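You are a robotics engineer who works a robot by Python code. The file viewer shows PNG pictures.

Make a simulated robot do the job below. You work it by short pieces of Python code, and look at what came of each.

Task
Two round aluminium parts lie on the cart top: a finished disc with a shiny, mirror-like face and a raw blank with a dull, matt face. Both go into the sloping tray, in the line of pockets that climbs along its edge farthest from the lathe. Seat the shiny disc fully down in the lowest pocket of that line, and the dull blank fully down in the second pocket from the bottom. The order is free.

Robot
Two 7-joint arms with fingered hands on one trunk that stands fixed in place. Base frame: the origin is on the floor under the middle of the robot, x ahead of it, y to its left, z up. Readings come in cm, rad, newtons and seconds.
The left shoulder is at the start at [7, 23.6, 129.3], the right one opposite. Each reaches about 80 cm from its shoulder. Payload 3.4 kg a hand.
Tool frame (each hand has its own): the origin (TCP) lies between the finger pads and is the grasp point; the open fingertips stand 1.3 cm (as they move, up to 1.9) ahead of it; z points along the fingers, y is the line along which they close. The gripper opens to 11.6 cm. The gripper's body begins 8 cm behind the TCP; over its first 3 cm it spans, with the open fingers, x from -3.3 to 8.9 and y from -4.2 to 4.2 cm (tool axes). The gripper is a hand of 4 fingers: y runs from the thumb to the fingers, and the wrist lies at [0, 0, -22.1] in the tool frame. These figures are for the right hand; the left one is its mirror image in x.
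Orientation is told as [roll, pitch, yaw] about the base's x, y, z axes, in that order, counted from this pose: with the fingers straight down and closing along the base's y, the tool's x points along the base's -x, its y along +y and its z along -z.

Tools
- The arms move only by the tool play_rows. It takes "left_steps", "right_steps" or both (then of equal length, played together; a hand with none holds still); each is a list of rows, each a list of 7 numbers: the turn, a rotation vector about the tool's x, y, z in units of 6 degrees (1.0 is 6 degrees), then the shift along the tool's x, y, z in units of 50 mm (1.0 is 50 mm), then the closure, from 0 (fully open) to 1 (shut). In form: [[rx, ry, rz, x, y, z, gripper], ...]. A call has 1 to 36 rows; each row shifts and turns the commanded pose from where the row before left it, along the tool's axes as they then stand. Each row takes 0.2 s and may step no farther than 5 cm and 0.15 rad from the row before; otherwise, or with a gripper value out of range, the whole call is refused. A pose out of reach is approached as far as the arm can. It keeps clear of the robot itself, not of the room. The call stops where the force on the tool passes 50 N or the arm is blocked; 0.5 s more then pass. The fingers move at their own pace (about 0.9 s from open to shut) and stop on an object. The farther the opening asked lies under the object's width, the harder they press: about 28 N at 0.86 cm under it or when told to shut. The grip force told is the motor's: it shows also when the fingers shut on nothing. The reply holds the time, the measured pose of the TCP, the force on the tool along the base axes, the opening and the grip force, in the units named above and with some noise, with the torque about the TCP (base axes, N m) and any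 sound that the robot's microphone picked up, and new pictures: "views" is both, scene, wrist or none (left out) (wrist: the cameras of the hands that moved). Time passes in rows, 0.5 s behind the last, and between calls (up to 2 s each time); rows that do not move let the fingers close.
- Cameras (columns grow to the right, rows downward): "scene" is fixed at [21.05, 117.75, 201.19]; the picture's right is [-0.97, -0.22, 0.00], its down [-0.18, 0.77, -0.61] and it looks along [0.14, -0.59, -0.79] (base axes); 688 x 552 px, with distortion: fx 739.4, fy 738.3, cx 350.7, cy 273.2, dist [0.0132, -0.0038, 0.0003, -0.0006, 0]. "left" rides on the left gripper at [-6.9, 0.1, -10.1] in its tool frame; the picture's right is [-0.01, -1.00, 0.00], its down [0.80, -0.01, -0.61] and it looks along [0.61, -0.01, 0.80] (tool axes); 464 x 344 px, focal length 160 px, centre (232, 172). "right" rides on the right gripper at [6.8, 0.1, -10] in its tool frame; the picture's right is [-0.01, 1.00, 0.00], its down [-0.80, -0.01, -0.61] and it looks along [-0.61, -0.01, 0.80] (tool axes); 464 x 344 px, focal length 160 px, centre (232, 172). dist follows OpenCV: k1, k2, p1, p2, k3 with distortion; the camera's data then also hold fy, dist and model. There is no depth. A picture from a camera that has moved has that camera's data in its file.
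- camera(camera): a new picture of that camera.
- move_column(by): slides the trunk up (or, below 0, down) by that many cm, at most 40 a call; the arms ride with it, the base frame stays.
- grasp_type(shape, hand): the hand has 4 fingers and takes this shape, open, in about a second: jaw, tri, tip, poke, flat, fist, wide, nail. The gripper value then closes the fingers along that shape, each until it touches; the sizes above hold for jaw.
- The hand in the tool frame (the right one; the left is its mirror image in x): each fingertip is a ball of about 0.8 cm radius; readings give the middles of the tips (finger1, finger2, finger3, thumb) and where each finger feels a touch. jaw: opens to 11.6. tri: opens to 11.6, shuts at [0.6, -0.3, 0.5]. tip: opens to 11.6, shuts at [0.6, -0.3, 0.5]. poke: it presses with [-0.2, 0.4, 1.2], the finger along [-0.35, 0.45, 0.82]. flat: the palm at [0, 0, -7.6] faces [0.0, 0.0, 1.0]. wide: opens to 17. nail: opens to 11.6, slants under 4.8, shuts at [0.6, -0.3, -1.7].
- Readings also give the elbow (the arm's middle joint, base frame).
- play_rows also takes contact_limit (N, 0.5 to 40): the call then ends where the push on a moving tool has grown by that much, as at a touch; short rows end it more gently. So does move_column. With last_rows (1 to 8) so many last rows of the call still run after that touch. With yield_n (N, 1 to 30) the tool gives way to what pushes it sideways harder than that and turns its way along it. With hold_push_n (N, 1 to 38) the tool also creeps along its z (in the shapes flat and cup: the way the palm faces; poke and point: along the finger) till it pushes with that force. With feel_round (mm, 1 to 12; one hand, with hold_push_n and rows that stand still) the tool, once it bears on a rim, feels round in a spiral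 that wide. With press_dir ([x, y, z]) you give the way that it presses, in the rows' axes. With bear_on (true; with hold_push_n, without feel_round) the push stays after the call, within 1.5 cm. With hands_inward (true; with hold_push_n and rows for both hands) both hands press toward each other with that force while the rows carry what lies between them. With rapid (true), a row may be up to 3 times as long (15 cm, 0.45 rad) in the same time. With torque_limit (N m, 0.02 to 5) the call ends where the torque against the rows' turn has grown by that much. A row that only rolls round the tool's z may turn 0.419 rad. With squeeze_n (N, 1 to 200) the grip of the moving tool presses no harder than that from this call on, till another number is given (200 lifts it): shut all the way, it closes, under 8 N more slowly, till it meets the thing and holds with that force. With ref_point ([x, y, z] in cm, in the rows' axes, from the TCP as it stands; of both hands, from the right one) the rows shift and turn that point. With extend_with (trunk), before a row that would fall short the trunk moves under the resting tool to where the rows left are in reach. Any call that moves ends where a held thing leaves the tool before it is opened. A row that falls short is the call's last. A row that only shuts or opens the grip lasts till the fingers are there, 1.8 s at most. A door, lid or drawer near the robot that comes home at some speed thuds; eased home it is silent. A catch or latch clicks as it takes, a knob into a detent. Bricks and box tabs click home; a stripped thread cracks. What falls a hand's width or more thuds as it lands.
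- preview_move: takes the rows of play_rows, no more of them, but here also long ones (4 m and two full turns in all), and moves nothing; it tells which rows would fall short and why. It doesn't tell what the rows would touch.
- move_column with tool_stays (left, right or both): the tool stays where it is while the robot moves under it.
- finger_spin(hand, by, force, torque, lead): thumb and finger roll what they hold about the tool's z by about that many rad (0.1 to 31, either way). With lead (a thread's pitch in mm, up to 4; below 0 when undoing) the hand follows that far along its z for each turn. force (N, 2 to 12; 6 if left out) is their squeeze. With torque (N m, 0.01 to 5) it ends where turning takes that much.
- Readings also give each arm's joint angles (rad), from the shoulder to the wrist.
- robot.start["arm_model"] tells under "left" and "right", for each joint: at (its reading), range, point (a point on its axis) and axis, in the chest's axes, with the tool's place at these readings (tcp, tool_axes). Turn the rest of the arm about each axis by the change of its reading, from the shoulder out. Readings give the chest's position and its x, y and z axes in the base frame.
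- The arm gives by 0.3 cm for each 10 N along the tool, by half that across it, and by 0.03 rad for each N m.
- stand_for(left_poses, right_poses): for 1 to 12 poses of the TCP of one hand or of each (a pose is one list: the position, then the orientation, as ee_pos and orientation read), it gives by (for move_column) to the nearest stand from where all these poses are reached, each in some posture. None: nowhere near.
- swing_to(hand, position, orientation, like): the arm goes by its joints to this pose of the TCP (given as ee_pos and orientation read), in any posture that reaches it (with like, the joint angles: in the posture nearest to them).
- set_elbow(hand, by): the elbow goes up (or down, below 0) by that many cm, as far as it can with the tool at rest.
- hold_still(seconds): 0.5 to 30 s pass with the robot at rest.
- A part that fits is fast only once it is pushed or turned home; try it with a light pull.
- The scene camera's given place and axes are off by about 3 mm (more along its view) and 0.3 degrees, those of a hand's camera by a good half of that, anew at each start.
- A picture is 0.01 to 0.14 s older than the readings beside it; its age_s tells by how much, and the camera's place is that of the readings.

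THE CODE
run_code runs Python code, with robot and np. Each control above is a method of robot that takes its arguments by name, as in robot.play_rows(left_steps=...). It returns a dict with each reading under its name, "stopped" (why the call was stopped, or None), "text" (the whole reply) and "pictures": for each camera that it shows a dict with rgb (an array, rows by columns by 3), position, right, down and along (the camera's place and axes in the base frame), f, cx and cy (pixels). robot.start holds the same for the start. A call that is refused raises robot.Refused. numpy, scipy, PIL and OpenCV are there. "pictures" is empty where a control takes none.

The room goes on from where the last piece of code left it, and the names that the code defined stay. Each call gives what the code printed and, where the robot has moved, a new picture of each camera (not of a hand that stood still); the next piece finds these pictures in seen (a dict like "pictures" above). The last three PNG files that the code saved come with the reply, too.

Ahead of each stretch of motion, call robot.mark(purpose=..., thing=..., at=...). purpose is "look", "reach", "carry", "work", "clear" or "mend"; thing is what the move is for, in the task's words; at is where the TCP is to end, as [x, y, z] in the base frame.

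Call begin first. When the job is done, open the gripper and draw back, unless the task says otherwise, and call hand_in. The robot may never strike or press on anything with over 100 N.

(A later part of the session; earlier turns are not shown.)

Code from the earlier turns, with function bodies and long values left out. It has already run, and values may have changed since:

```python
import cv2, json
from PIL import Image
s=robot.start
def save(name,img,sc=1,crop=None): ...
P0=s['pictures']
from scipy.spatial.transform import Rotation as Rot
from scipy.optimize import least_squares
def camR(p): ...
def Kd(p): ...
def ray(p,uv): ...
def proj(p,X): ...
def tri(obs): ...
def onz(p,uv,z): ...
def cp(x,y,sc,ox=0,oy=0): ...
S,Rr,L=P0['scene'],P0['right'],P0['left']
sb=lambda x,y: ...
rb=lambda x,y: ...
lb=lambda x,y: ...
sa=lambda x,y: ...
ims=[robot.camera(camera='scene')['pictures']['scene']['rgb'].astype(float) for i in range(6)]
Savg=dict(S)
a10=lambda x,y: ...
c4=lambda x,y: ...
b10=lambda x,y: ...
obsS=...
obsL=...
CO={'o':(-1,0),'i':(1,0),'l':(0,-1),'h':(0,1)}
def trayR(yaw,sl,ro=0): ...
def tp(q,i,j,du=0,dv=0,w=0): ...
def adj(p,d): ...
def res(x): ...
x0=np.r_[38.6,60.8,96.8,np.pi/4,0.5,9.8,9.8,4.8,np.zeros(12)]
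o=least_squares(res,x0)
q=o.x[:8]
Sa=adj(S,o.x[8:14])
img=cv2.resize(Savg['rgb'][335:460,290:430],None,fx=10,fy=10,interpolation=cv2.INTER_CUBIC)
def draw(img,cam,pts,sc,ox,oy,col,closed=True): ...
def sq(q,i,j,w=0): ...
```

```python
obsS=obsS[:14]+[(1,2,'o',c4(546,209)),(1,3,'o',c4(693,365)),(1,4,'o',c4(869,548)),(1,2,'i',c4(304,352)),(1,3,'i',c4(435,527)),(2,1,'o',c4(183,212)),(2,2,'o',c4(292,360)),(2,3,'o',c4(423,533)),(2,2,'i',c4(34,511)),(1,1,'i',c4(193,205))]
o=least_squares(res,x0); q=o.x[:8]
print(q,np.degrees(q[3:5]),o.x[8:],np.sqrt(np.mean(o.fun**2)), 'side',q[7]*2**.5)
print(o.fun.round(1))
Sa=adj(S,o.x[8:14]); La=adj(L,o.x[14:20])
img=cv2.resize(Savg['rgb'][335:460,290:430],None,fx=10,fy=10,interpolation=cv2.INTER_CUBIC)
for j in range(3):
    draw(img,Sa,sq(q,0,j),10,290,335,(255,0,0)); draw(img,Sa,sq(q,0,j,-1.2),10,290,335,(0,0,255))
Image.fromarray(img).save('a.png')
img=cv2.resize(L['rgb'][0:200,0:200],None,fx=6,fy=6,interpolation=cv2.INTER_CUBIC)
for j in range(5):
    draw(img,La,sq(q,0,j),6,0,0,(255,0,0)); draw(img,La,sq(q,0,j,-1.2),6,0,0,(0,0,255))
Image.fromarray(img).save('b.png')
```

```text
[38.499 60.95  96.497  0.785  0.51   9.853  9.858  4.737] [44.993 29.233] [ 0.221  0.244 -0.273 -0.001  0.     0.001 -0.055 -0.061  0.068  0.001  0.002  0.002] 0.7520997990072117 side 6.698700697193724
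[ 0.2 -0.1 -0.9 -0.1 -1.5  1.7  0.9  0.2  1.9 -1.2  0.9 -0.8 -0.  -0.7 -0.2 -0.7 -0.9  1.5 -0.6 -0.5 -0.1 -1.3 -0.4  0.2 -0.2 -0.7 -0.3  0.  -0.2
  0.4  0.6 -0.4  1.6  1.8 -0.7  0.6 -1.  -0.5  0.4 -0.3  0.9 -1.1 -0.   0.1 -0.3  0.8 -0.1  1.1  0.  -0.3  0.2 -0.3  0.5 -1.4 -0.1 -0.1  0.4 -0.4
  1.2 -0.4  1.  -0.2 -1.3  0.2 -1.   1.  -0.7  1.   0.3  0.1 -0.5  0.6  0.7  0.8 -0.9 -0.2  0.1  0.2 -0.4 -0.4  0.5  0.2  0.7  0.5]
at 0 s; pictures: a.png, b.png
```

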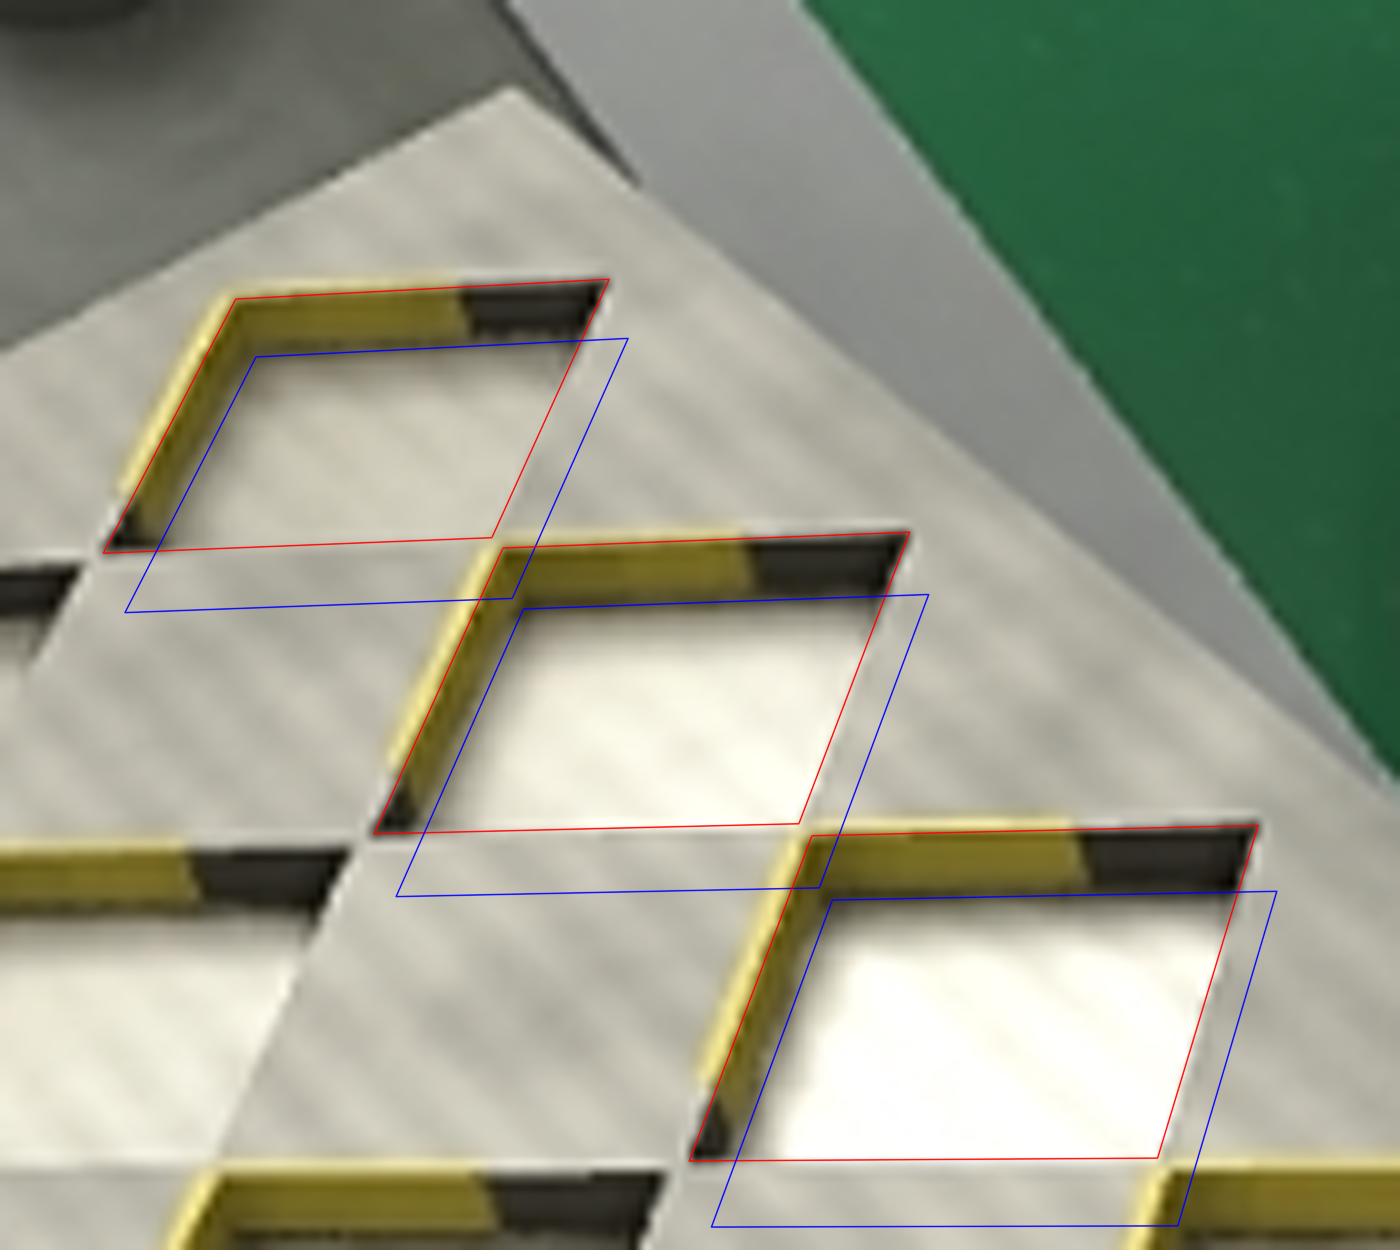

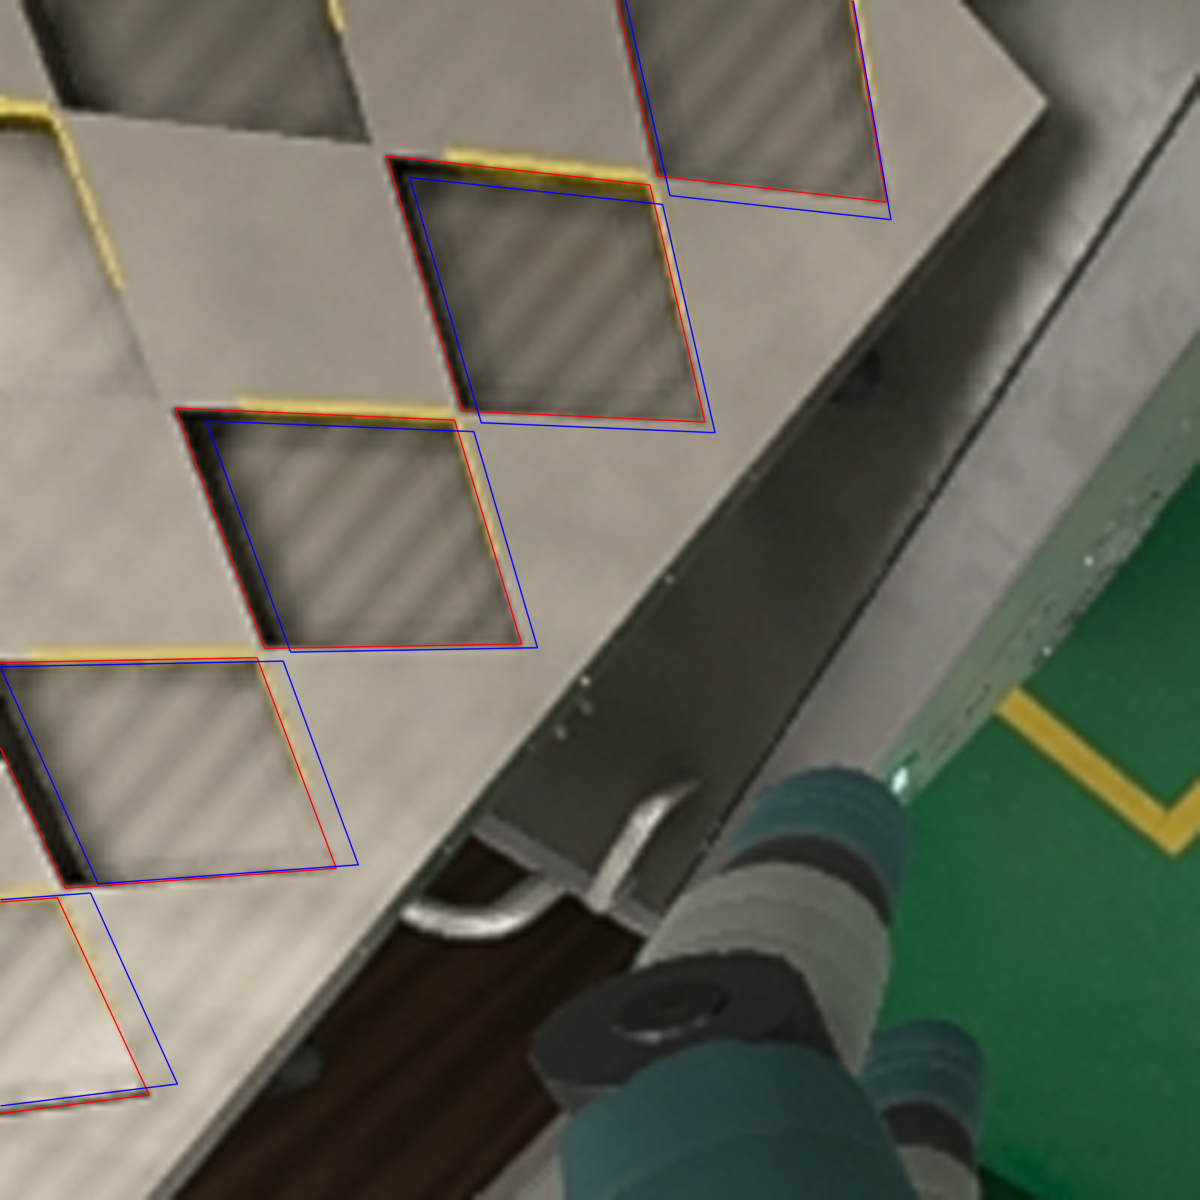

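```python
from scipy.ndimage import map_coordinates, gaussian_filter
def circ(c,r,R=np.eye(3),n=72,a0=0,a1=2*np.pi):
    t=np.linspace(a0,a1,n); return np.array(c)+np.c_[r*np.cos(t),r*np.sin(t),0*t]@R.T
def lin(img): return ((img.astype(float)/255)**1.0).mean(2)
def edgepts(cam,img,c,r,R=np.eye(3),n=60,a0=0,a1=2*np.pi,w=3,sign=-1,th=0.03):
    g=lin(img); u=proj(cam,circ(c,r,R,n,a0,a1)); u2=proj(cam,circ(c,r*1.02,R,n,a0,a1)); out=[]
    tg=np.gradient(u,axis=0); nn=np.c_[tg[:,1],-tg[:,0]]; nn/=np.linalg.norm(nn,axis=1)[:,None]; nn*=np.sign(((u2-u)*nn).sum(1))[:,None]
    s=np.arange(-w,w+.01,.1)
    for p,d in zip(u,nn):
        pr=map_coordinates(g,[p[1]+s*d[1],p[0]+s*d[0]],order=3,mode='nearest'); gr=np.gradient(pr,.1); gr=gr*sign if sign else abs(gr)
        k=gr.argmax()
        if gr[k]>th and 0<k<len(s)-1: out.append(p+s[k]*d)
    return np.array(out)
def fitcirc(cam,pts,z):
    X=np.array([onz(cam,p,z) for p in pts])
    o=least_squares(lambda x:np.hypot(*(X[:,:2]-x[:2]).T)-x[2],[*X[:,:2].mean(0),3.2],loss='soft_l1',f_scale=.05); return o.x,o.fun.std()
img=cv2.resize(Savg['rgb'][280:360,205:335],None,fx=10,fy=10,interpolation=cv2.INTER_CUBIC)
D={}
for nme,c in(('shiny',[47.7,47.1,90.8]),('dull',[57.4,51.9,90.8])):
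    pts=edgepts(Sa,Savg['rgb'],c,3.2); x,sd=fitcirc(Sa,pts,c[2]); print(nme,x,sd); D[nme]=np.r_[x[:2],c[2]]
    draw(img,Sa,circ(D[nme],x[2]),10,205,280,(255,0,0)); draw(img,Sa,circ(D[nme]-[0,0,2.0],x[2]),10,205,280,(0,0,255))
Image.fromarray(img).save('a.png')
print('handle a',tri([(Sa,sb(515,222)),(Rr,rb(490,635))]),'b',tri([(Sa,sb(632,375)),(Rr,rb(900,372))]))
print('feet',onz(Sa,sb(516,268),88.7),onz(Sa,sb(638,440),88.7), onz(Rr,rb(405,610),88.7))
Rt=trayR(q[3],q[4]); print(Rt)
R0=np.diag([-1.,1,-1])
def Rof(o): return Rot.from_euler('xyz',o).as_matrix()@R0
def oof(R): return Rot.from_matrix(R@R0.T).as_euler('xyz')
Rg=Rof([0,0,np.pi/4]); Rp=Rt@R0; print(oof(Rp))
poses=[[*D['shiny'],0,0,np.pi/4],[*D['dull'],0,0,np.pi/4],[*(D['dull']+[0,0,10]),0,0,np.pi/4],[*tp(q,0,0,w=1),*oof(Rp)],[*tp(q,0,1,w=1),*oof(Rp)],[*tp(q,0,1,w=8),*oof(Rp)]]
print(robot.stand_for(left_poses=[[float(a) for a in p] for p in poses]))
```

```text
shiny [47.817 47.104  3.172] 0.031695456140458336
dull [57.477 51.965  3.125] 0.02349142408745741
handle a (array([50.59, 38.68, 91.68]), [array([-0.2, -0.1]), array([ 0. , -0.1])]) b (array([44.51, 44.79, 92.18]), [array([-0.4, -0.1]), array([ 0.2, -0.4])])
feet [50.718 38.632 88.7  ] [44.236 45.217 88.7  ] [50.639 38.504 88.7  ]
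[[ 0.707 -0.617  0.345]
 [ 0.707  0.617 -0.345]
 [-0.     0.488  0.873]]
[0.51  0.    0.785]
{'stopped': None, 'text': 'by: None', 'by': None, 'pictures': {}}
at 0 s; pictures: scene, a.png
```

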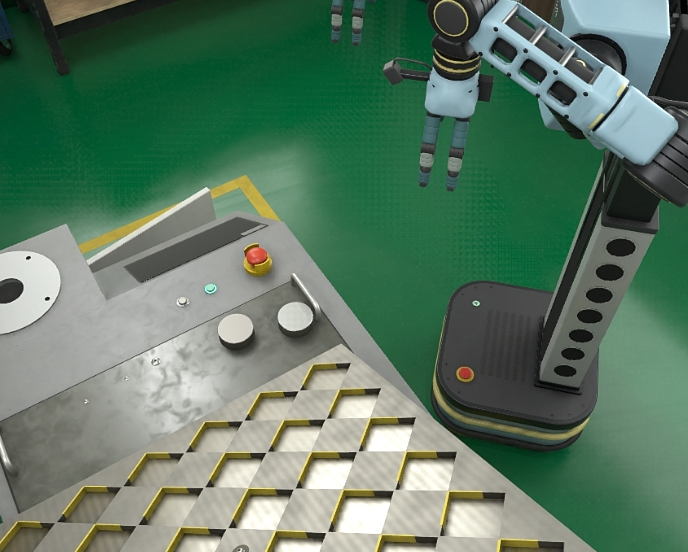

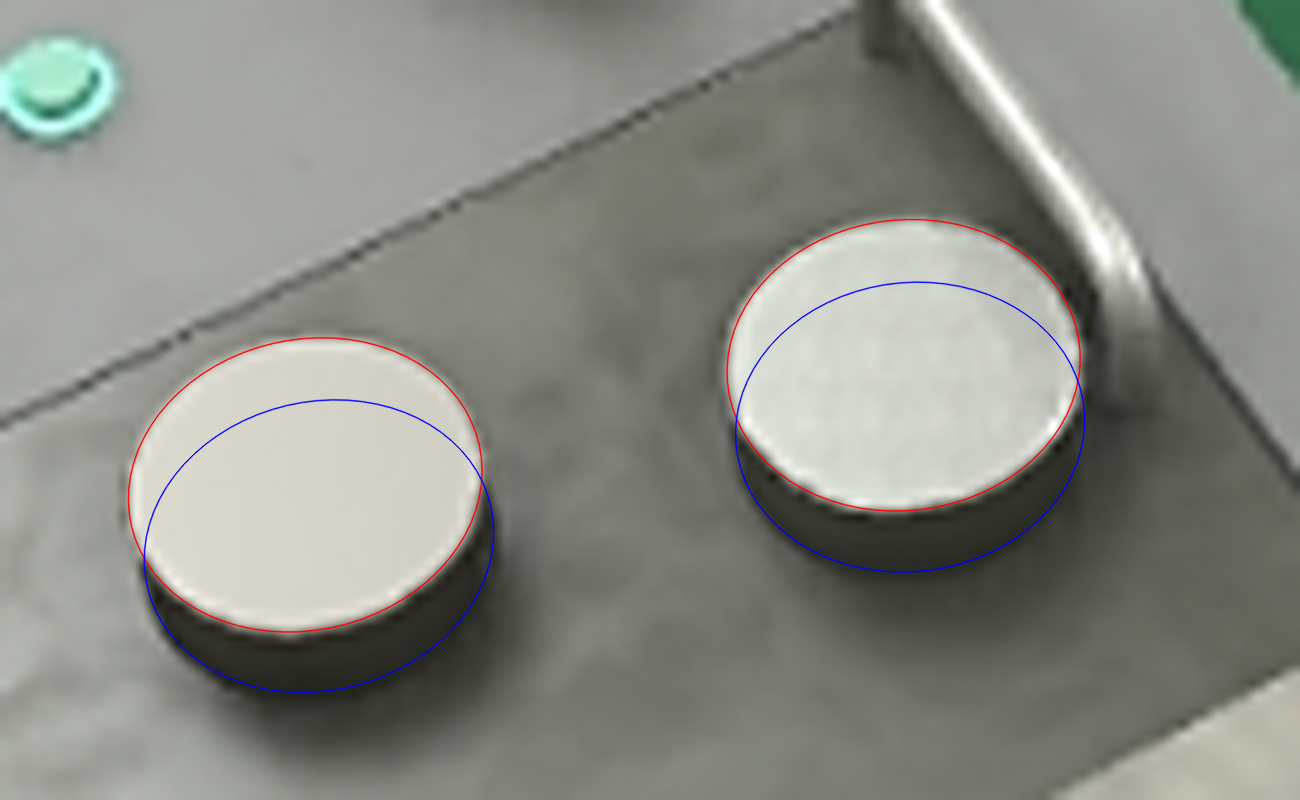

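```python
def pose(p,R): return [float(a) for a in [*p,*oof(R)]]
def Rlean(yaw,lean): # fingers lean away from the robot, about the closing axis
    return (Rot.from_euler('z',yaw)*Rot.from_euler('y',-lean)).as_matrix()@R0
print(Rlean(np.pi/4,0.1))
for p in poses: print(np.round(p,2),robot.stand_for(left_poses=[[float(a) for a in p]])['by'])
for yaw in (29,45):
  for ln in (2,4,6,8,10,14):
    R=Rlean(np.radians(yaw),np.radians(ln))
    print(yaw,ln,robot.stand_for(left_poses=[pose(D['dull'],R),pose(D['dull']+[0,0,3],R)])['by'])
```

```text
[[-0.704 -0.707  0.071]
 [-0.704  0.707  0.071]
 [-0.1    0.    -0.995]]
[47.82 47.1  90.8   0.    0.    0.79] -10.0
[57.48 51.96 90.8   0.    0.    0.79] None
[ 57.48  51.96 100.8    0.     0.     0.79] None
[38.84 60.6  97.37  0.51  0.    0.79] -10.0
[ 32.76  66.69 102.18   0.51   0.     0.79] -10.0
[ 35.18  64.27 108.29   0.51   0.     0.79] 0.0
29 2 None
29 4 None
29 6 None
29 8 None
29 10 -10.0
29 14 -10.0
45 2 None
45 4 None
45 6 None
45 8 None
45 10 -10.0
45 14 -10.0
at 0 s; pictures: scene
```

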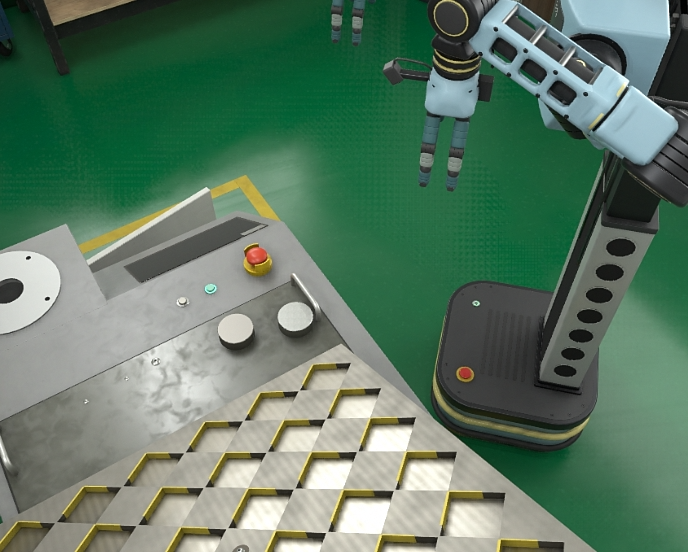

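```python
AM=robot.start['arm_model']['left']
def fk(j,chest=np.array([0.22,0.15,129.39]),allp=False):
    Rc=np.eye(3); tc=np.zeros(3); pts=[]
    for k in range(7):
        p=np.array(AM['point'][k]); a=np.array(AM['axis'][k]); a=a/np.linalg.norm(a)
        pts.append(Rc@p+tc+chest)
        Rk=Rot.from_rotvec(a*(j[k]-AM['at'][k])).as_matrix()
        tc=tc+Rc@(p-Rk@p); Rc=Rc@Rk
    P=Rc@np.array(AM['tcp'])+tc+chest; R=Rc@np.array(AM['tool_axes']).T
    return (P,R,np.array(pts)) if allp else (P,R)
for e in (0.035,0.2,0.3,0.4,0.5,0.6,0.7,0.8,1.0):
    j=np.array(AM['at']); j[3]=e; P,R,pts=fk(j,allp=True); print(e,np.linalg.norm(pts[5]-pts[1]))
from scipy.spatial.transform import Slerp
def mkrows(p0,Ra,way,g0=None):
    """way: list of (p,R,g) one per row"""
    rows=[];p=np.array(p0,float);R=Ra
    for pn,Rn,g in way:
        rv=Rot.from_matrix(R.T@Rn).as_rotvec(); d=R.T@(np.array(pn)-p)
        rows.append([float(a) for a in [*(rv/np.radians(6)),*(d/5),g]]); p=np.array(pn,float);R=Rn
    return rows
def line(p0,Ra,p1,Rb,n,g0,g1,ease=True):
    sl=Slerp([0,1],Rot.from_matrix([Ra,Rb])); out=[]
    for k in range(1,n+1):
        t=k/n; s=t*t*(3-2*t) if ease else t
        out.append((np.array(p0)*(1-s)+np.array(p1)*s,sl(s).as_matrix(),g0+(g1-g0)*t))
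    return out
p0=np.array(s['left_ee_pos']);Ra=Rof(s['left_orientation'])
for ln in (0,4,6,8):
  for dz in (16,):
    r=robot.preview_move(left_steps=mkrows(p0,Ra,line(p0,Ra,D['dull']+[0,0,dz],Rlean(np.radians(40),np.radians(ln)),14,0,0)))
    print(ln,dz,r['text'])
```

```text
0.035 57.785704354025654
0.2 57.97907364271271
0.3 57.90480466992871
0.4 57.68619137947739
0.5 57.323784620848485
0.6 56.81849771624625
0.7 56.171604390781134
0.8 55.38473590344992
1.0 53.39936355717058
0 16 left hand would fall short: row 13, 14 (row 13: joint 1, 2 at its end (1 is at the shoulder); short by 0.9 cm and 0.017 rad; another posture of the arm reaches the last pose; with extend_with the robot looks for a place from which the rows are in reach)
left fingertips at the last pose, as now bent (base frame): [[54.6, 58.2, 106.3], [51.7, 55.7, 106.3], [60.2, 45.6, 106.3], [63.1, 48.1, 106.3]]
4 16 every row is in reach
left fingertips at the last pose, as now bent (base frame): [[54.6, 58.2, 106.4], [51.7, 55.8, 106.2], [60.2, 45.7, 106.2], [63.1, 48.1, 106.4]]
6 16 every row is in reach
left fingertips at the last pose, as now bent (base frame): [[54.6, 58.2, 106.5], [51.7, 55.7, 106.1], [60.2, 45.6, 106.1], [63.1, 48.1, 106.5]]
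8 16 every row is in reach
left fingertips at the last pose, as now bent (base frame): [[54.6, 58.2, 106.6], [51.7, 55.8, 106.1], [60.2, 45.6, 106.1], [63.1, 48.1, 106.6]]
at 0 s; pictures: scene
```

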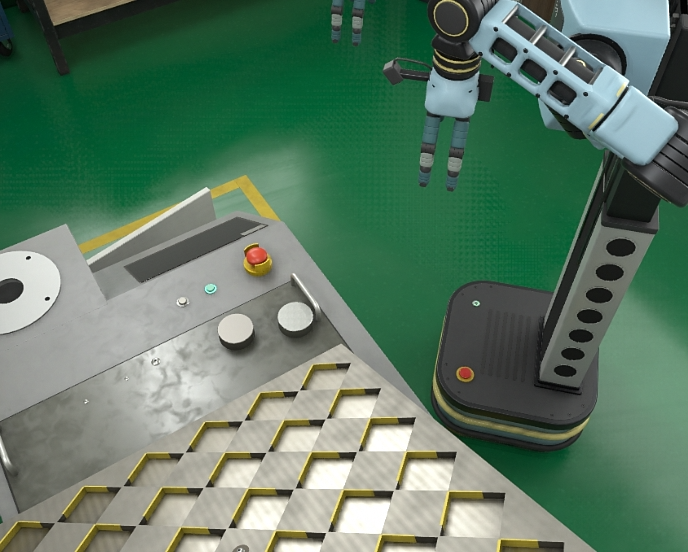

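```python
Rd=Rlean(np.radians(45),np.radians(5)); nrm=Rt[:,2]
def chain(p0,Ra,keys,g=0):
    way=[];p,R=p0,Ra
    for pn,Rn,n in keys:
        way+=line(p,R,pn,Rn,n,g,g,False); p,R=pn,Rn
    return way
for dz in (12,15):
    up=np.array([0,0,dz])
    keys=[(D['shiny']+[0,0,9],Rg,5),(D['shiny'],Rg,1),(D['shiny']+[0,0,9],Rg,1),(tp(q,0,0,w=6),Rp,3),(tp(q,0,0,w=1),Rp,1),(tp(q,0,0,w=6),Rp,1),
          (D['dull']+[0,0,9],Rd,4),(D['dull'],Rd,2),(D['dull']+[0,0,9],Rd,2),(tp(q,0,1,w=7),Rp,5),(tp(q,0,1,w=1),Rp,1),(tp(q,0,1,w=12),Rp,2)]
    keys=[(a+up,b,c) for a,b,c in keys]
    r=robot.preview_move(left_steps=mkrows(p0,Ra,chain(p0,Ra,keys)));print(dz,r['text'],r.keys())
```

```text
12 left hand would fall short: row 18 (row 18: joint 1, 2 at its end (1 is at the shoulder); short by 2.3 cm and 0.0 rad; another posture of the arm reaches the last pose; with extend_with the robot looks for a place from which the rows are in reach)
left fingertips at the last pose, as now bent (base frame): [[33.5, 68.4, 126.6], [30.9, 65.7, 126.6], [39.0, 57.6, 120.1], [41.7, 60.2, 120.1]] dict_keys(['stopped', 'text', 'left hand would fall short', 'left fingertips at the last pose, as now bent (base frame)', 'pictures'])
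15 every row is in reach
left fingertips at the last pose, as now bent (base frame): [[33.5, 68.4, 129.6], [30.9, 65.7, 129.6], [39.0, 57.6, 123.1], [41.7, 60.2, 123.1]] dict_keys(['stopped', 'text', 'every row is in reach', 'left fingertips at the last pose, as now bent (base frame)', 'pictures'])
at 0 s; pictures: scene
```

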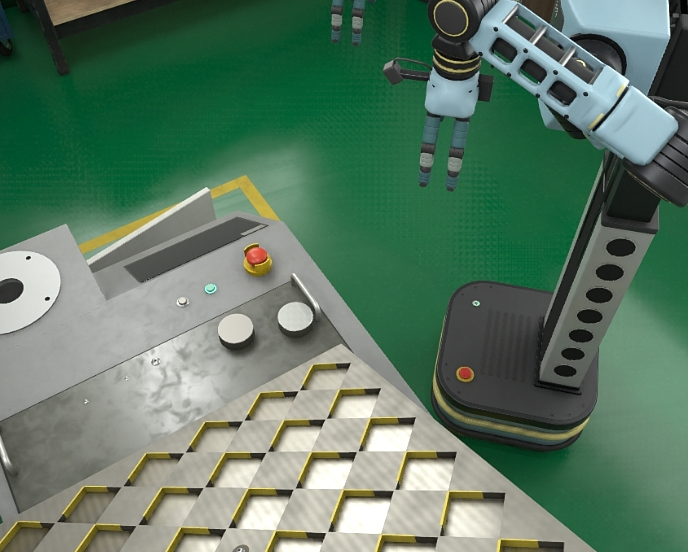

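```python
for dz in (15,17,19):
  for ln in (2,3.5,5):
    up=np.array([0,0,dz]); Rd=Rlean(np.radians(45),np.radians(ln)); Dd=D['dull']+[0.4,0.2,0]
    keys=[(D['shiny']+[0,0,9],Rg,5),(D['shiny'],Rg,1),(D['shiny']+[0,0,9],Rg,1),(tp(q,0,0,w=6),Rp,3),(tp(q,0,0,w=1),Rp,1),(tp(q,0,0,w=6),Rp,1),
          (Dd+[0,0,7],Rd,4),(Dd,Rd,2),(Dd+[0,0,7],Rd,2),(tp(q,0,1,w=7),Rp,5),(tp(q,0,1,w=1),Rp,1),(tp(q,0,1,w=12),Rp,2)]
    keys=[(a+up,b,c) for a,b,c in keys]
    r=robot.preview_move(left_steps=mkrows(p0,Ra,chain(p0,Ra,keys)));print(dz,ln,r['text'].split('\n')[0][:170])
```

```text
15 2 left hand would fall short: row 17, 18, 19, 20 (row 17: joint 1, 2 at its end (1 is at the shoulder); short by 3.6 cm and 0.0 rad; another posture of the arm reaches the 
15 3.5 left hand would fall short: row 18 (row 18: joint 1, 2 at its end (1 is at the shoulder); short by 3.6 cm and 0.0 rad; another posture of the arm reaches the last pose; w
15 5 left hand would fall short: row 18 (row 18: joint 1, 2 at its end (1 is at the shoulder); short by 0.8 cm and 0.0 rad; another posture of the arm reaches the last pose; w
17 2 left hand would fall short: row 17, 18, 19 (row 17: joint 1, 2 at its end (1 is at the shoulder); short by 2.4 cm and 0.0 rad; another posture of the arm reaches the last
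17 3.5 left hand would fall short: row 18 (row 18: joint 1, 2 at its end (1 is at the shoulder); short by 1.2 cm and 0.0 rad; another posture of the arm reaches the last pose; w
17 5 every row is in reach
19 2 left hand would fall short: row 16, 17, 18, 19, 20 (row 16: joint 1, 2 at its end (1 is at the shoulder); short by 0.8 cm and 0.017 rad; another posture of the arm reache
19 3.5 every row is in reach
19 5 every row is in reach
at 0 s; pictures: scene
```

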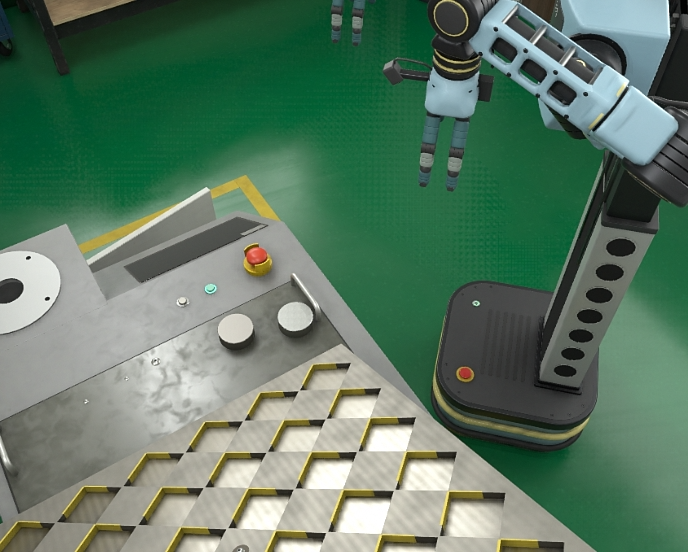

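```python
def show(r):
    for k in ('stopped','time_s','left_ee_pos','left_orientation','left_ft_force','left_moment','left_gripper_width','left_gripper_force','left_fingertips','left_joint angles','left_elbow','chest position'):
        print(k,r.get(k))
    extra=[l for l in r['text'].split('\n') if not l.startswith(('left_','right_','time_s','chest','trunk'))]
    print(extra, [k for k in r if 'touch' in k and print(k,r[k])])
Rg=Rof([0,0,np.radians(53)])
tgt=D['shiny']+[0,0,7]
robot.mark(purpose='reach',thing='shiny disc',at=[float(a) for a in D['shiny']])
r=robot.move_column(by=-19); show(r)
pc=np.array(r['left_ee_pos']); Rc=Rof(r['left_orientation'])
way=line(pc,Rc,tgt,Rg,11,0,0.28)
# arch a little so the hand comes down from above
way=[(p+np.array([0,0,3.0])*np.sin(np.pi*np.linalg.norm(p-pc)/np.linalg.norm(tgt-pc)),R,g) for p,R,g in way]
rows=mkrows(pc,Rc,way)
pv=robot.preview_move(left_steps=rows); print(pv['text'])
if 'every row' in pv['text']:
    r=robot.play_rows(left_steps=rows,views='both'); show(r); pc,Rc=tgt,Rg
    V1=r['pictures']['left']; r1=r; save('a.png',V1['rgb'],3)
```

```text
stopped None
time_s 2.7
left_ee_pos [25.8, 39.96, 111.35]
left_orientation [-0.002, 0.001, 0.0]
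left_ft_force [0.0, -0.5, -0.5]
left_moment [-0.01, -0.02, 0.02]
left_gripper_width 11.58
left_gripper_force 0.1
left_fingertips [[-1.89, 6.55, 0.53], [1.9, 6.61, 0.56], [1.89, -6.56, 0.47], [-1.87, -6.58, 0.49]]
left_joint angles [0.845, 2.138, -0.244, 2.101, -0.874, 1.906, -1.23]
left_elbow [-1.59, 47.05, 121.92]
chest position [0.21, 0.15, 110.48]
[] []
every row is in reach
left fingertips at the last pose, as now bent (base frame): [[43.6, 52.5, 97.4], [41.3, 49.5, 97.4], [51.8, 41.5, 97.3], [54.1, 44.5, 97.4]]
stopped None
time_s 6.2
left_ee_pos [47.74, 47.05, 97.8]
left_orientation [0.002, -0.005, 0.925]
left_ft_force [-0.1, 0.6, 0.3]
left_moment [0.01, 0.0, -0.02]
left_gripper_width 8.32
left_gripper_force 0.1
left_fingertips [[-1.87, 4.82, 0.47], [1.86, 4.9, 0.52], [1.88, -4.88, 0.5], [-1.91, -4.99, 0.49]]
left_joint angles [-0.447, 2.297, 0.133, 1.421, -0.852, 1.319, -0.668]
left_elbow [17.61, 43.83, 125.7]
chest position [0.41, 0.15, 110.42]
["left joints allow a turn about the tool's z of: [2.443, -3.84]"] []
at 6 s; pictures: scene, right, left, a.png
```

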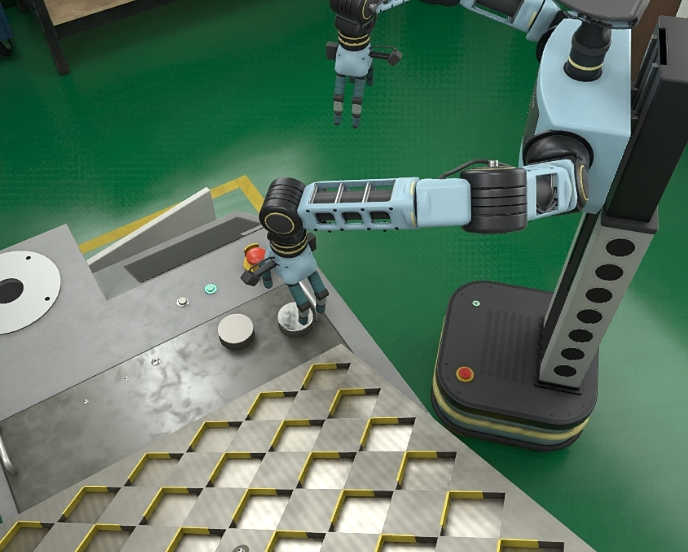

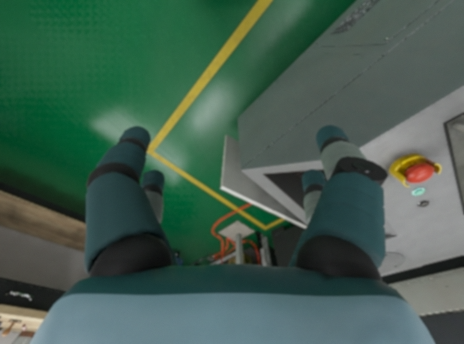

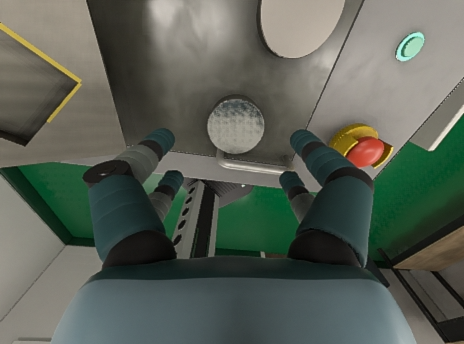

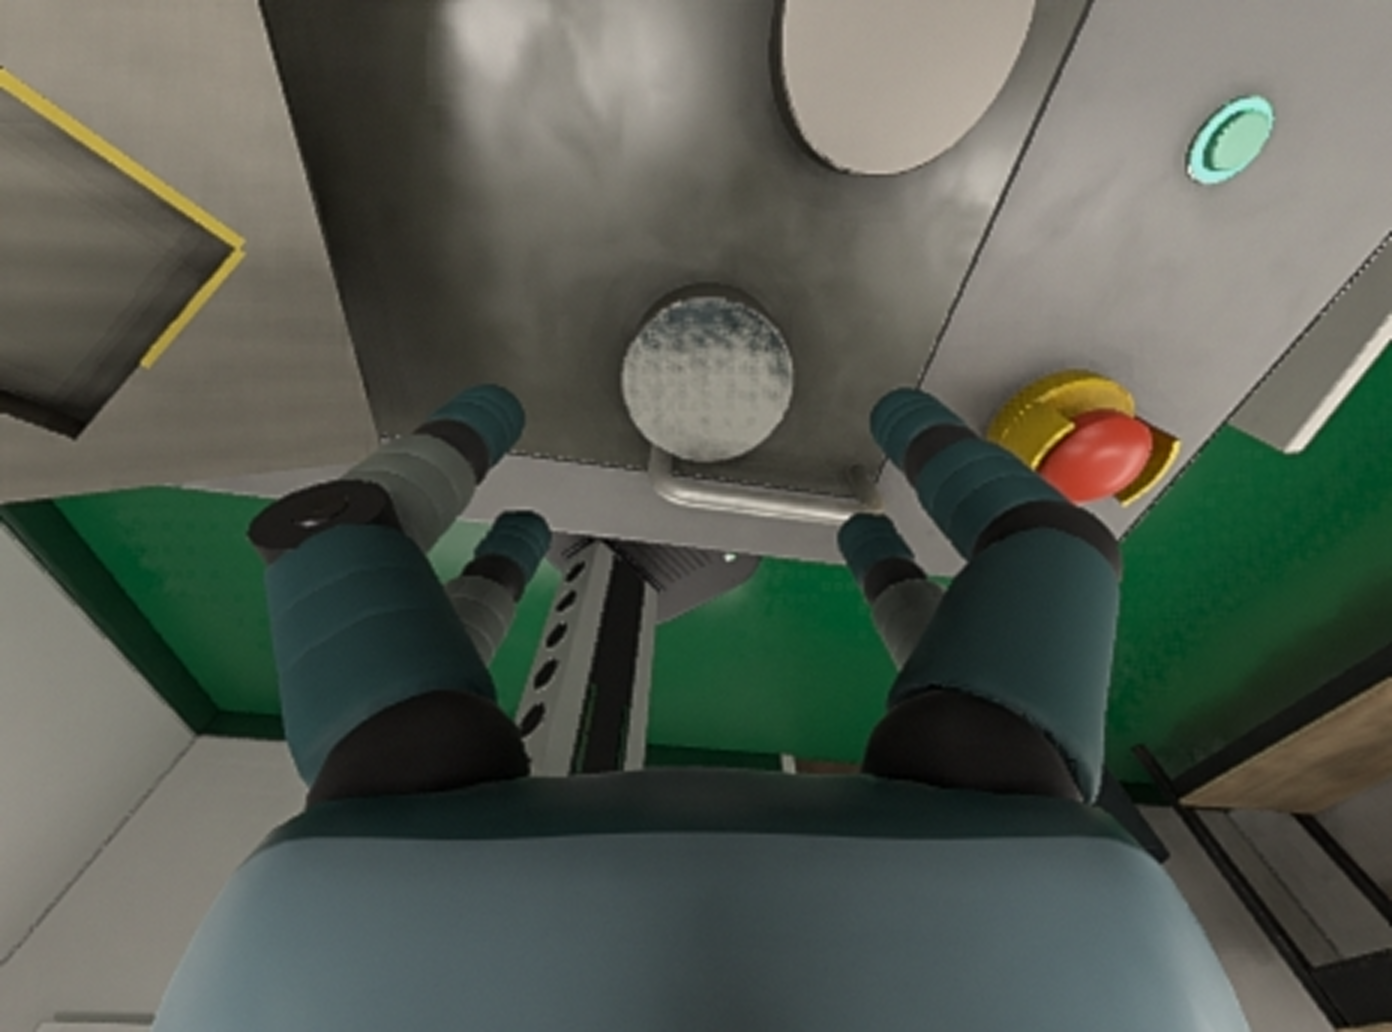

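```python
def avgpic(cam='left',n=4):
    rs=[robot.camera(camera=cam) for i in range(n)]; ps=[r['pictures'][cam] for r in rs]
    p=dict(ps[-1]); p['rgb']=np.mean([a['rgb'] for a in ps],0).round().astype(np.uint8)
    for k in('position','right','down','along'): p[k]=np.mean([a[k] for a in ps],0)
    print('spread',np.std([a['position'] for a in ps],0),np.std([a['along'] for a in ps],0), list(rs[0].keys()))
    return p
V1=avgpic(); print({k:v for k,v in V1.items() if k!='rgb'})
def sphere_outline(cam,c,r):
    v=c-cam['position']; d=np.linalg.norm(v); v=v/d; a=np.cross(v,[0,0,1.]); a/=np.linalg.norm(a); b=np.cross(v,a)
    return circ(c-v*r*r/d,r*np.sqrt(1-r*r/d/d),np.c_[a,b,v],36)
def big(p,sc,crop): return cv2.resize(np.ascontiguousarray(p['rgb'][crop[1]:crop[3],crop[0]:crop[2]]),None,fx=sc,fy=sc,interpolation=cv2.INTER_CUBIC)
cr=(140,80,320,200); img=big(V1,8,cr)
draw(img,V1,circ(D['shiny'],3.15),8,*cr[:2],(255,0,0)); draw(img,V1,circ(D['shiny']-[0,0,2.2],3.15),8,*cr[:2],(0,0,255))
for t in r1['left_fingertips']:
    draw(img,V1,sphere_outline(V1,np.array(r1['left_ee_pos'])+Rof(r1['left_orientation'])@t,.8),8,*cr[:2],(255,255,0))
Image.fromarray(img).save('a.png')
cr=(0,0,360,170); img=big(V1,4,cr)
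draw(img,V1,circ(D['dull'],3.15),4,0,0,(255,0,0)); draw(img,V1,sq(q,0,0),4,0,0,(255,0,0)); draw(img,V1,sq(q,0,0,-1.2),4,0,0,(0,0,255))
Image.fromarray(img).save('b.png')
```

```text
spread [0. 0. 0.] [0. 0. 0.] ['stopped', 'text', 'taken', 'pictures']
{'position': array([ 51.54,  52.49, 107.86]), 'right': array([ 0.804, -0.595, -0.001]), 'down': array([-0.474, -0.643,  0.602]), 'along': array([-0.359, -0.483, -0.799]), 'f': 160.0, 'cx': 232.0, 'cy': 172.0, 'age_s': 0.078}
at 6 s; pictures: a.png, b.png
```

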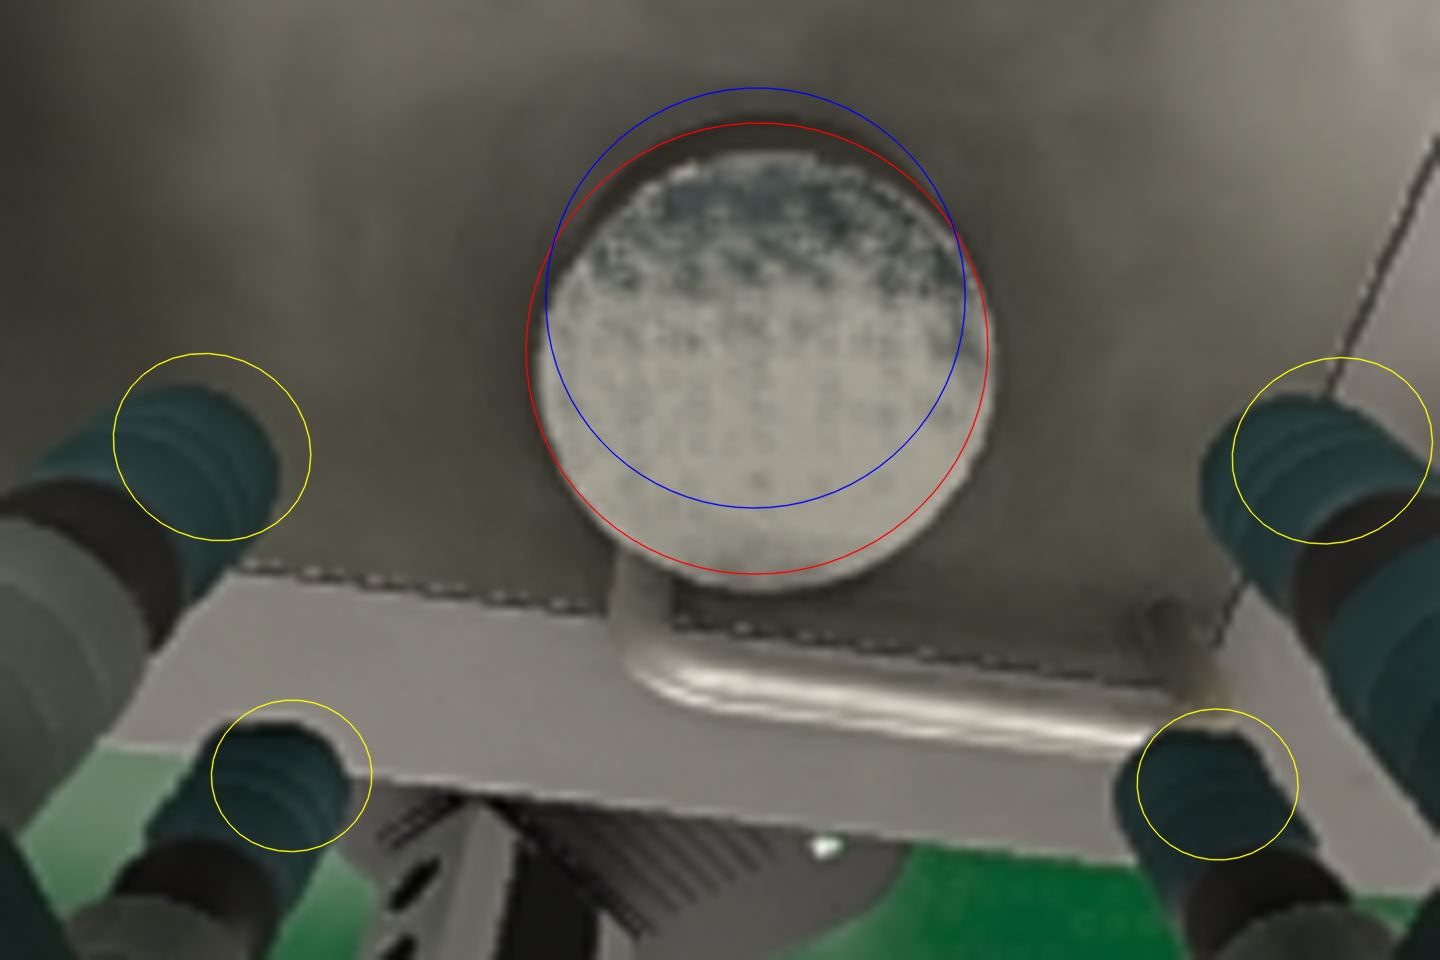

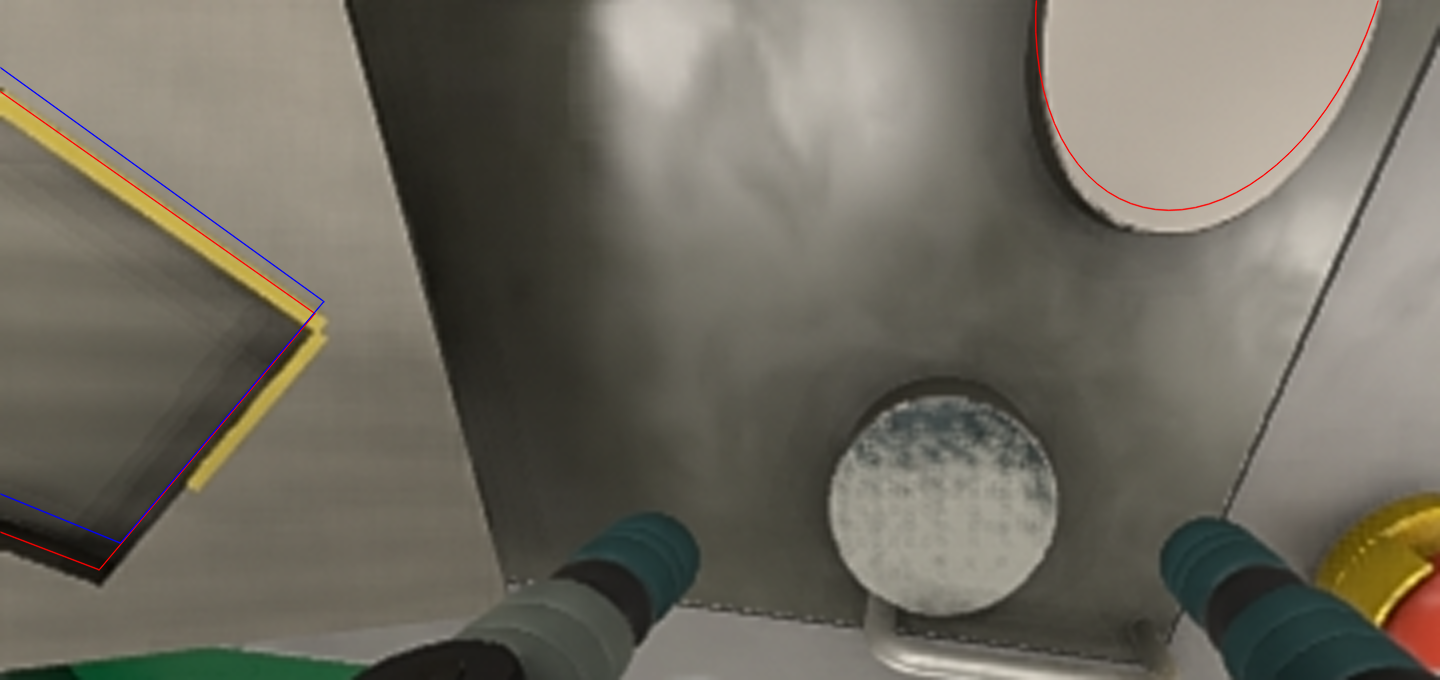

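```python
def mount(p,d):
    M=camR(p); r=dict(p); r['position']=np.array(p['position'])+M.T@d[:3]; M2=Rot.from_rotvec(d[3:6]).as_matrix()@M
    r['right'],r['down'],r['along']=M2; return r
def rays(p,uv):
    K,d=Kd(p); n=cv2.undistortPoints(np.array(uv,float)[:,None],K,d)[:,0]
    v=np.c_[n,np.ones(len(n))]@camR(p); return np.array(p['position'],float),v
def circres(cam,pts,c,r,n=np.array([0,0,1.])):
    o,v=rays(cam,pts); t=((c-o)@n)/(v@n); X=o+v*t[:,None]; d=X-c; e=d/np.linalg.norm(d,axis=1)[:,None]
    u=proj(cam,c+e*r); tg=proj(cam,c+e*r+0.01*np.cross(n,e))-u; tg/=np.linalg.norm(tg,axis=1)[:,None]
    return (pts-u)[:,0]*tg[:,1]-(pts-u)[:,1]*tg[:,0]
def lineres(cam,pts,A,B):
    a,b=proj(cam,[A,B]); t=(b-a)/np.linalg.norm(b-a); return (pts-a)[:,0]*t[1]-(pts-a)[:,1]*t[0]
def linepts(cam,img,A,B,C,t0=.08,t1=.92,n=14,w=4,th=0.03,mask=None):
    g=lin(img); a,b,c=proj(cam,[A,B,C]); t=(b-a)/np.linalg.norm(b-a); d=np.array([t[1],-t[0]]); d*=np.sign((a-c)@d)
    s=np.arange(-w,w+.01,.1); out=[]
    for f in np.linspace(t0,t1,n):
        p=proj(cam,A+(B-A)*f)[0]
        if not(w+1<p[0]<g.shape[1]-w-2 and w+1<p[1]<g.shape[0]-w-2): continue
        if mask is not None and mask[int(p[1]),int(p[0])]: continue
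        pr=np.mean([map_coordinates(g,[p[1]+s*d[1]+k*t[1],p[0]+s*d[0]+k*t[0]],order=3,mode='nearest') for k in(-1,-.5,0,.5,1)],0); gr=np.gradient(pr,.1); k=gr.argmax()
        if gr[k]>th and 0<k<len(s)-1: out.append(p+s[k]*d)
    return np.array(out)
def inside(pts,cam,m=3): 
    h,w=cam['rgb'].shape[:2]; return pts[(pts[:,0]>m)&(pts[:,0]<w-m)&(pts[:,1]>m)&(pts[:,1]<h-m)]
# observations
CIRC=[];LINES=[];TIPS=[]
for k,nme in enumerate(('shiny','dull')):
    CIRC.append(('S',S,k,edgepts(Sa,Savg['rgb'],D[nme],3.15),0.3))
    CIRC.append(('R',Rr,k,edgepts(Rr,Rr['rgb'],D[nme]+[-.2,-.15,.1],3.15,n=40,a0=-0.9,a1=2.2),0.7))
CIRC.append(('L',V1,0,edgepts(V1,V1['rgb'],D['shiny']+[-.12,-.35,0],3.12,w=2,th=.04),0.4))
CIRC.append(('L',V1,1,inside(edgepts(V1,V1['rgb'],D['dull']+[-.1,-.35,0],3.15,w=4,th=.04),V1),0.4))
def addlines(cam,camA,i,j,edges,**kw):
    c=sq(q,i,j)
    for e in edges:
        pts=linepts(camA,cam['rgb'],c[e],c[(e+1)%4],tp(q,i,j),**kw)
        if len(pts)>2: LINES.append((cam,i,j,e,pts))
addlines(V1,V1,0,0,[0,1,3],w=6)
for j in range(0,4): addlines(L,La,0,j,[2,3] if j<3 else [2],w=2)
Pw=np.array(r1['left_ee_pos']);Rw=Rof(r1['left_orientation'])
for t,off in zip([[-1.89,4.87,.5],[1.89,4.87,.5],[1.89,-4.92,.5],[-1.89,-4.92,.5]],[(-32,15),(-22,10),(-23,12),(-32,22)]):
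    X=Pw+Rw@t; TIPS.append((V1,X,proj(V1,X)[0]+np.array(off)/8))
def unpack(x): return dict(q=x[:8],dS=x[8:14],dL=x[14:20],dR=x[20:26],c=[np.r_[x[26:28],x[30]],np.r_[x[28:30],x[31]]],r=x[32:34],pv=x[34:].reshape(-1,6))
VIEWS=[L,V1]
def lcam(u,cam):
    k=[i for i,v in enumerate(VIEWS) if v is cam][0]; return mount(cam,u['dL']+u['pv'][k])
def bres(x,det=False):
    u=unpack(x); q=u['q']; Sa=adj(S,u['dS']); r={}
    for nm,cam,ob in(('Sc',Sa,obsS),('Lc',lcam(u,L),obsL)):
        r[nm]=((proj(cam,[tp(q,i,j,CO[c][0]*q[7],CO[c][1]*q[7]) for i,j,c,uv in ob])-np.array([o[3] for o in ob]))/0.4).ravel()
    for n,(t,cam,k,pts,sg) in enumerate(CIRC):
        ca={'S':lambda:Sa,'R':lambda:mount(cam,u['dR']),'L':lambda:lcam(u,cam)}[t]()
        r[f'c{n}{t}{k}']=circres(ca,pts,u['c'][k],u['r'][k])/sg/np.sqrt(max(1,len(pts)/12))
    for n,(cam,i,j,e,pts) in enumerate(LINES):
        c=sq(q,i,j); r[f'l{n}_{i}{j}{e}']=lineres(lcam(u,cam),pts,c[e],c[(e+1)%4])/0.4/np.sqrt(max(1,len(pts)/3))
    r['tips']=np.concatenate([(proj(lcam(u,cam),X)[0]-uv)/[0.6,1.5] for cam,X,uv in TIPS])
    r['pr']=np.r_[u['dS'][:3]/.35,u['dS'][3:]/.004,u['dL'][:3]/.18,u['dL'][3:]/.003,u['dR'][:3]/.18,u['dR'][3:]/.003,(u['c'][0][2]-u['c'][1][2])/.1,(u['pv']/[.03,.03,.03,.0012,.0012,.0012]).ravel()]
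    return r if det else np.concatenate(list(r.values()))
def solve(x):
    x=np.r_[x,np.zeros(34+6*len(VIEWS)-len(x))]
    o=least_squares(bres,x,loss='soft_l1',x_scale='jac'); sd=np.sqrt(np.diag(np.linalg.inv(o.jac.T@o.jac))); u=unpack(o.x); us=unpack(sd)
    for k in u: print(k,np.array(u[k]).ravel(),'\n   +-',np.array(us[k]).ravel()) if k!='pv' else print(k,u[k])
    print({k:round(float(np.sqrt(np.mean(v**2))),2) for k,v in bres(o.x,True).items()}); return o.x,u
xb=np.r_[q,np.zeros(18),D['shiny'][:2],D['dull'][:2],90.8,90.8,3.15,3.15]
xb,U=solve(xb); q=U['q']
C1=lcam(U,V1); cr=(0,0,360,200); img=big(V1,4,cr)
for k in (0,1): draw(img,C1,circ(U['c'][k],U['r'][k]),4,0,0,(255,0,0)); draw(img,C1,circ(U['c'][k]-[0,0,2.2],U['r'][k]),4,0,0,(0,0,255))
draw(img,C1,sq(q,0,0),4,0,0,(255,0,0))
for t in TIPS: draw(img,C1,sphere_outline(C1,t[1],.8),4,0,0,(255,255,0))
for pts in [c[3] for c in CIRC if c[1] is V1]+[l[4] for l in LINES if l[0] is V1]:
    for p in pts: cv2.circle(img,tuple(((p+.5)*4-.5).round().astype(int)),2,(0,255,0),-1)
Image.fromarray(img).save('a.png')
```

```text
q [38.583 60.667 96.598  0.784  0.509  9.824  9.822  4.724] 
   +- [0.065 0.055 0.091 0.003 0.002 0.031 0.026 0.015]
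dS [ 0.401 -0.121 -0.546 -0.001  0.    -0.   ] 
   +- [0.299 0.25  0.295 0.002 0.002 0.002]
dL [ 0.256 -0.131 -0.033  0.003 -0.001  0.001] 
   +- [0.057 0.076 0.067 0.002 0.002 0.002]
dR [-0.1   -0.105  0.151 -0.     0.006  0.003] 
   +- [0.206 0.178 0.24  0.003 0.004 0.003]
c [47.963 46.61  90.547 57.622 51.447 90.534] 
   +- [0.047 0.061 0.111 0.048 0.063 0.118]
r [3.172 3.132] 
   +- [0.017 0.015]
pv [[ 0.001  0.009  0.002  0.    -0.     0.001]
 [ 0.003 -0.012 -0.003 -0.     0.    -0.   ]]
{'Sc': 0.62, 'Lc': 0.63, 'c0S0': 0.27, 'c1R0': 0.18, 'c2S1': 0.21, 'c3R1': 0.14, 'c4L0': 0.24, 'c5L1': 0.8, 'l0_000': 0.31, 'l1_001': 0.13, 'l2_002': 0.28, 'l3_003': 0.19, 'l4_012': 0.07, 'l5_013': 0.2, 'l6_022': 0.13, 'l7_023': 0.21, 'l8_032': 0.29, 'tips': 0.46, 'pr': 0.68}
at 6 s; pictures: a.png
```

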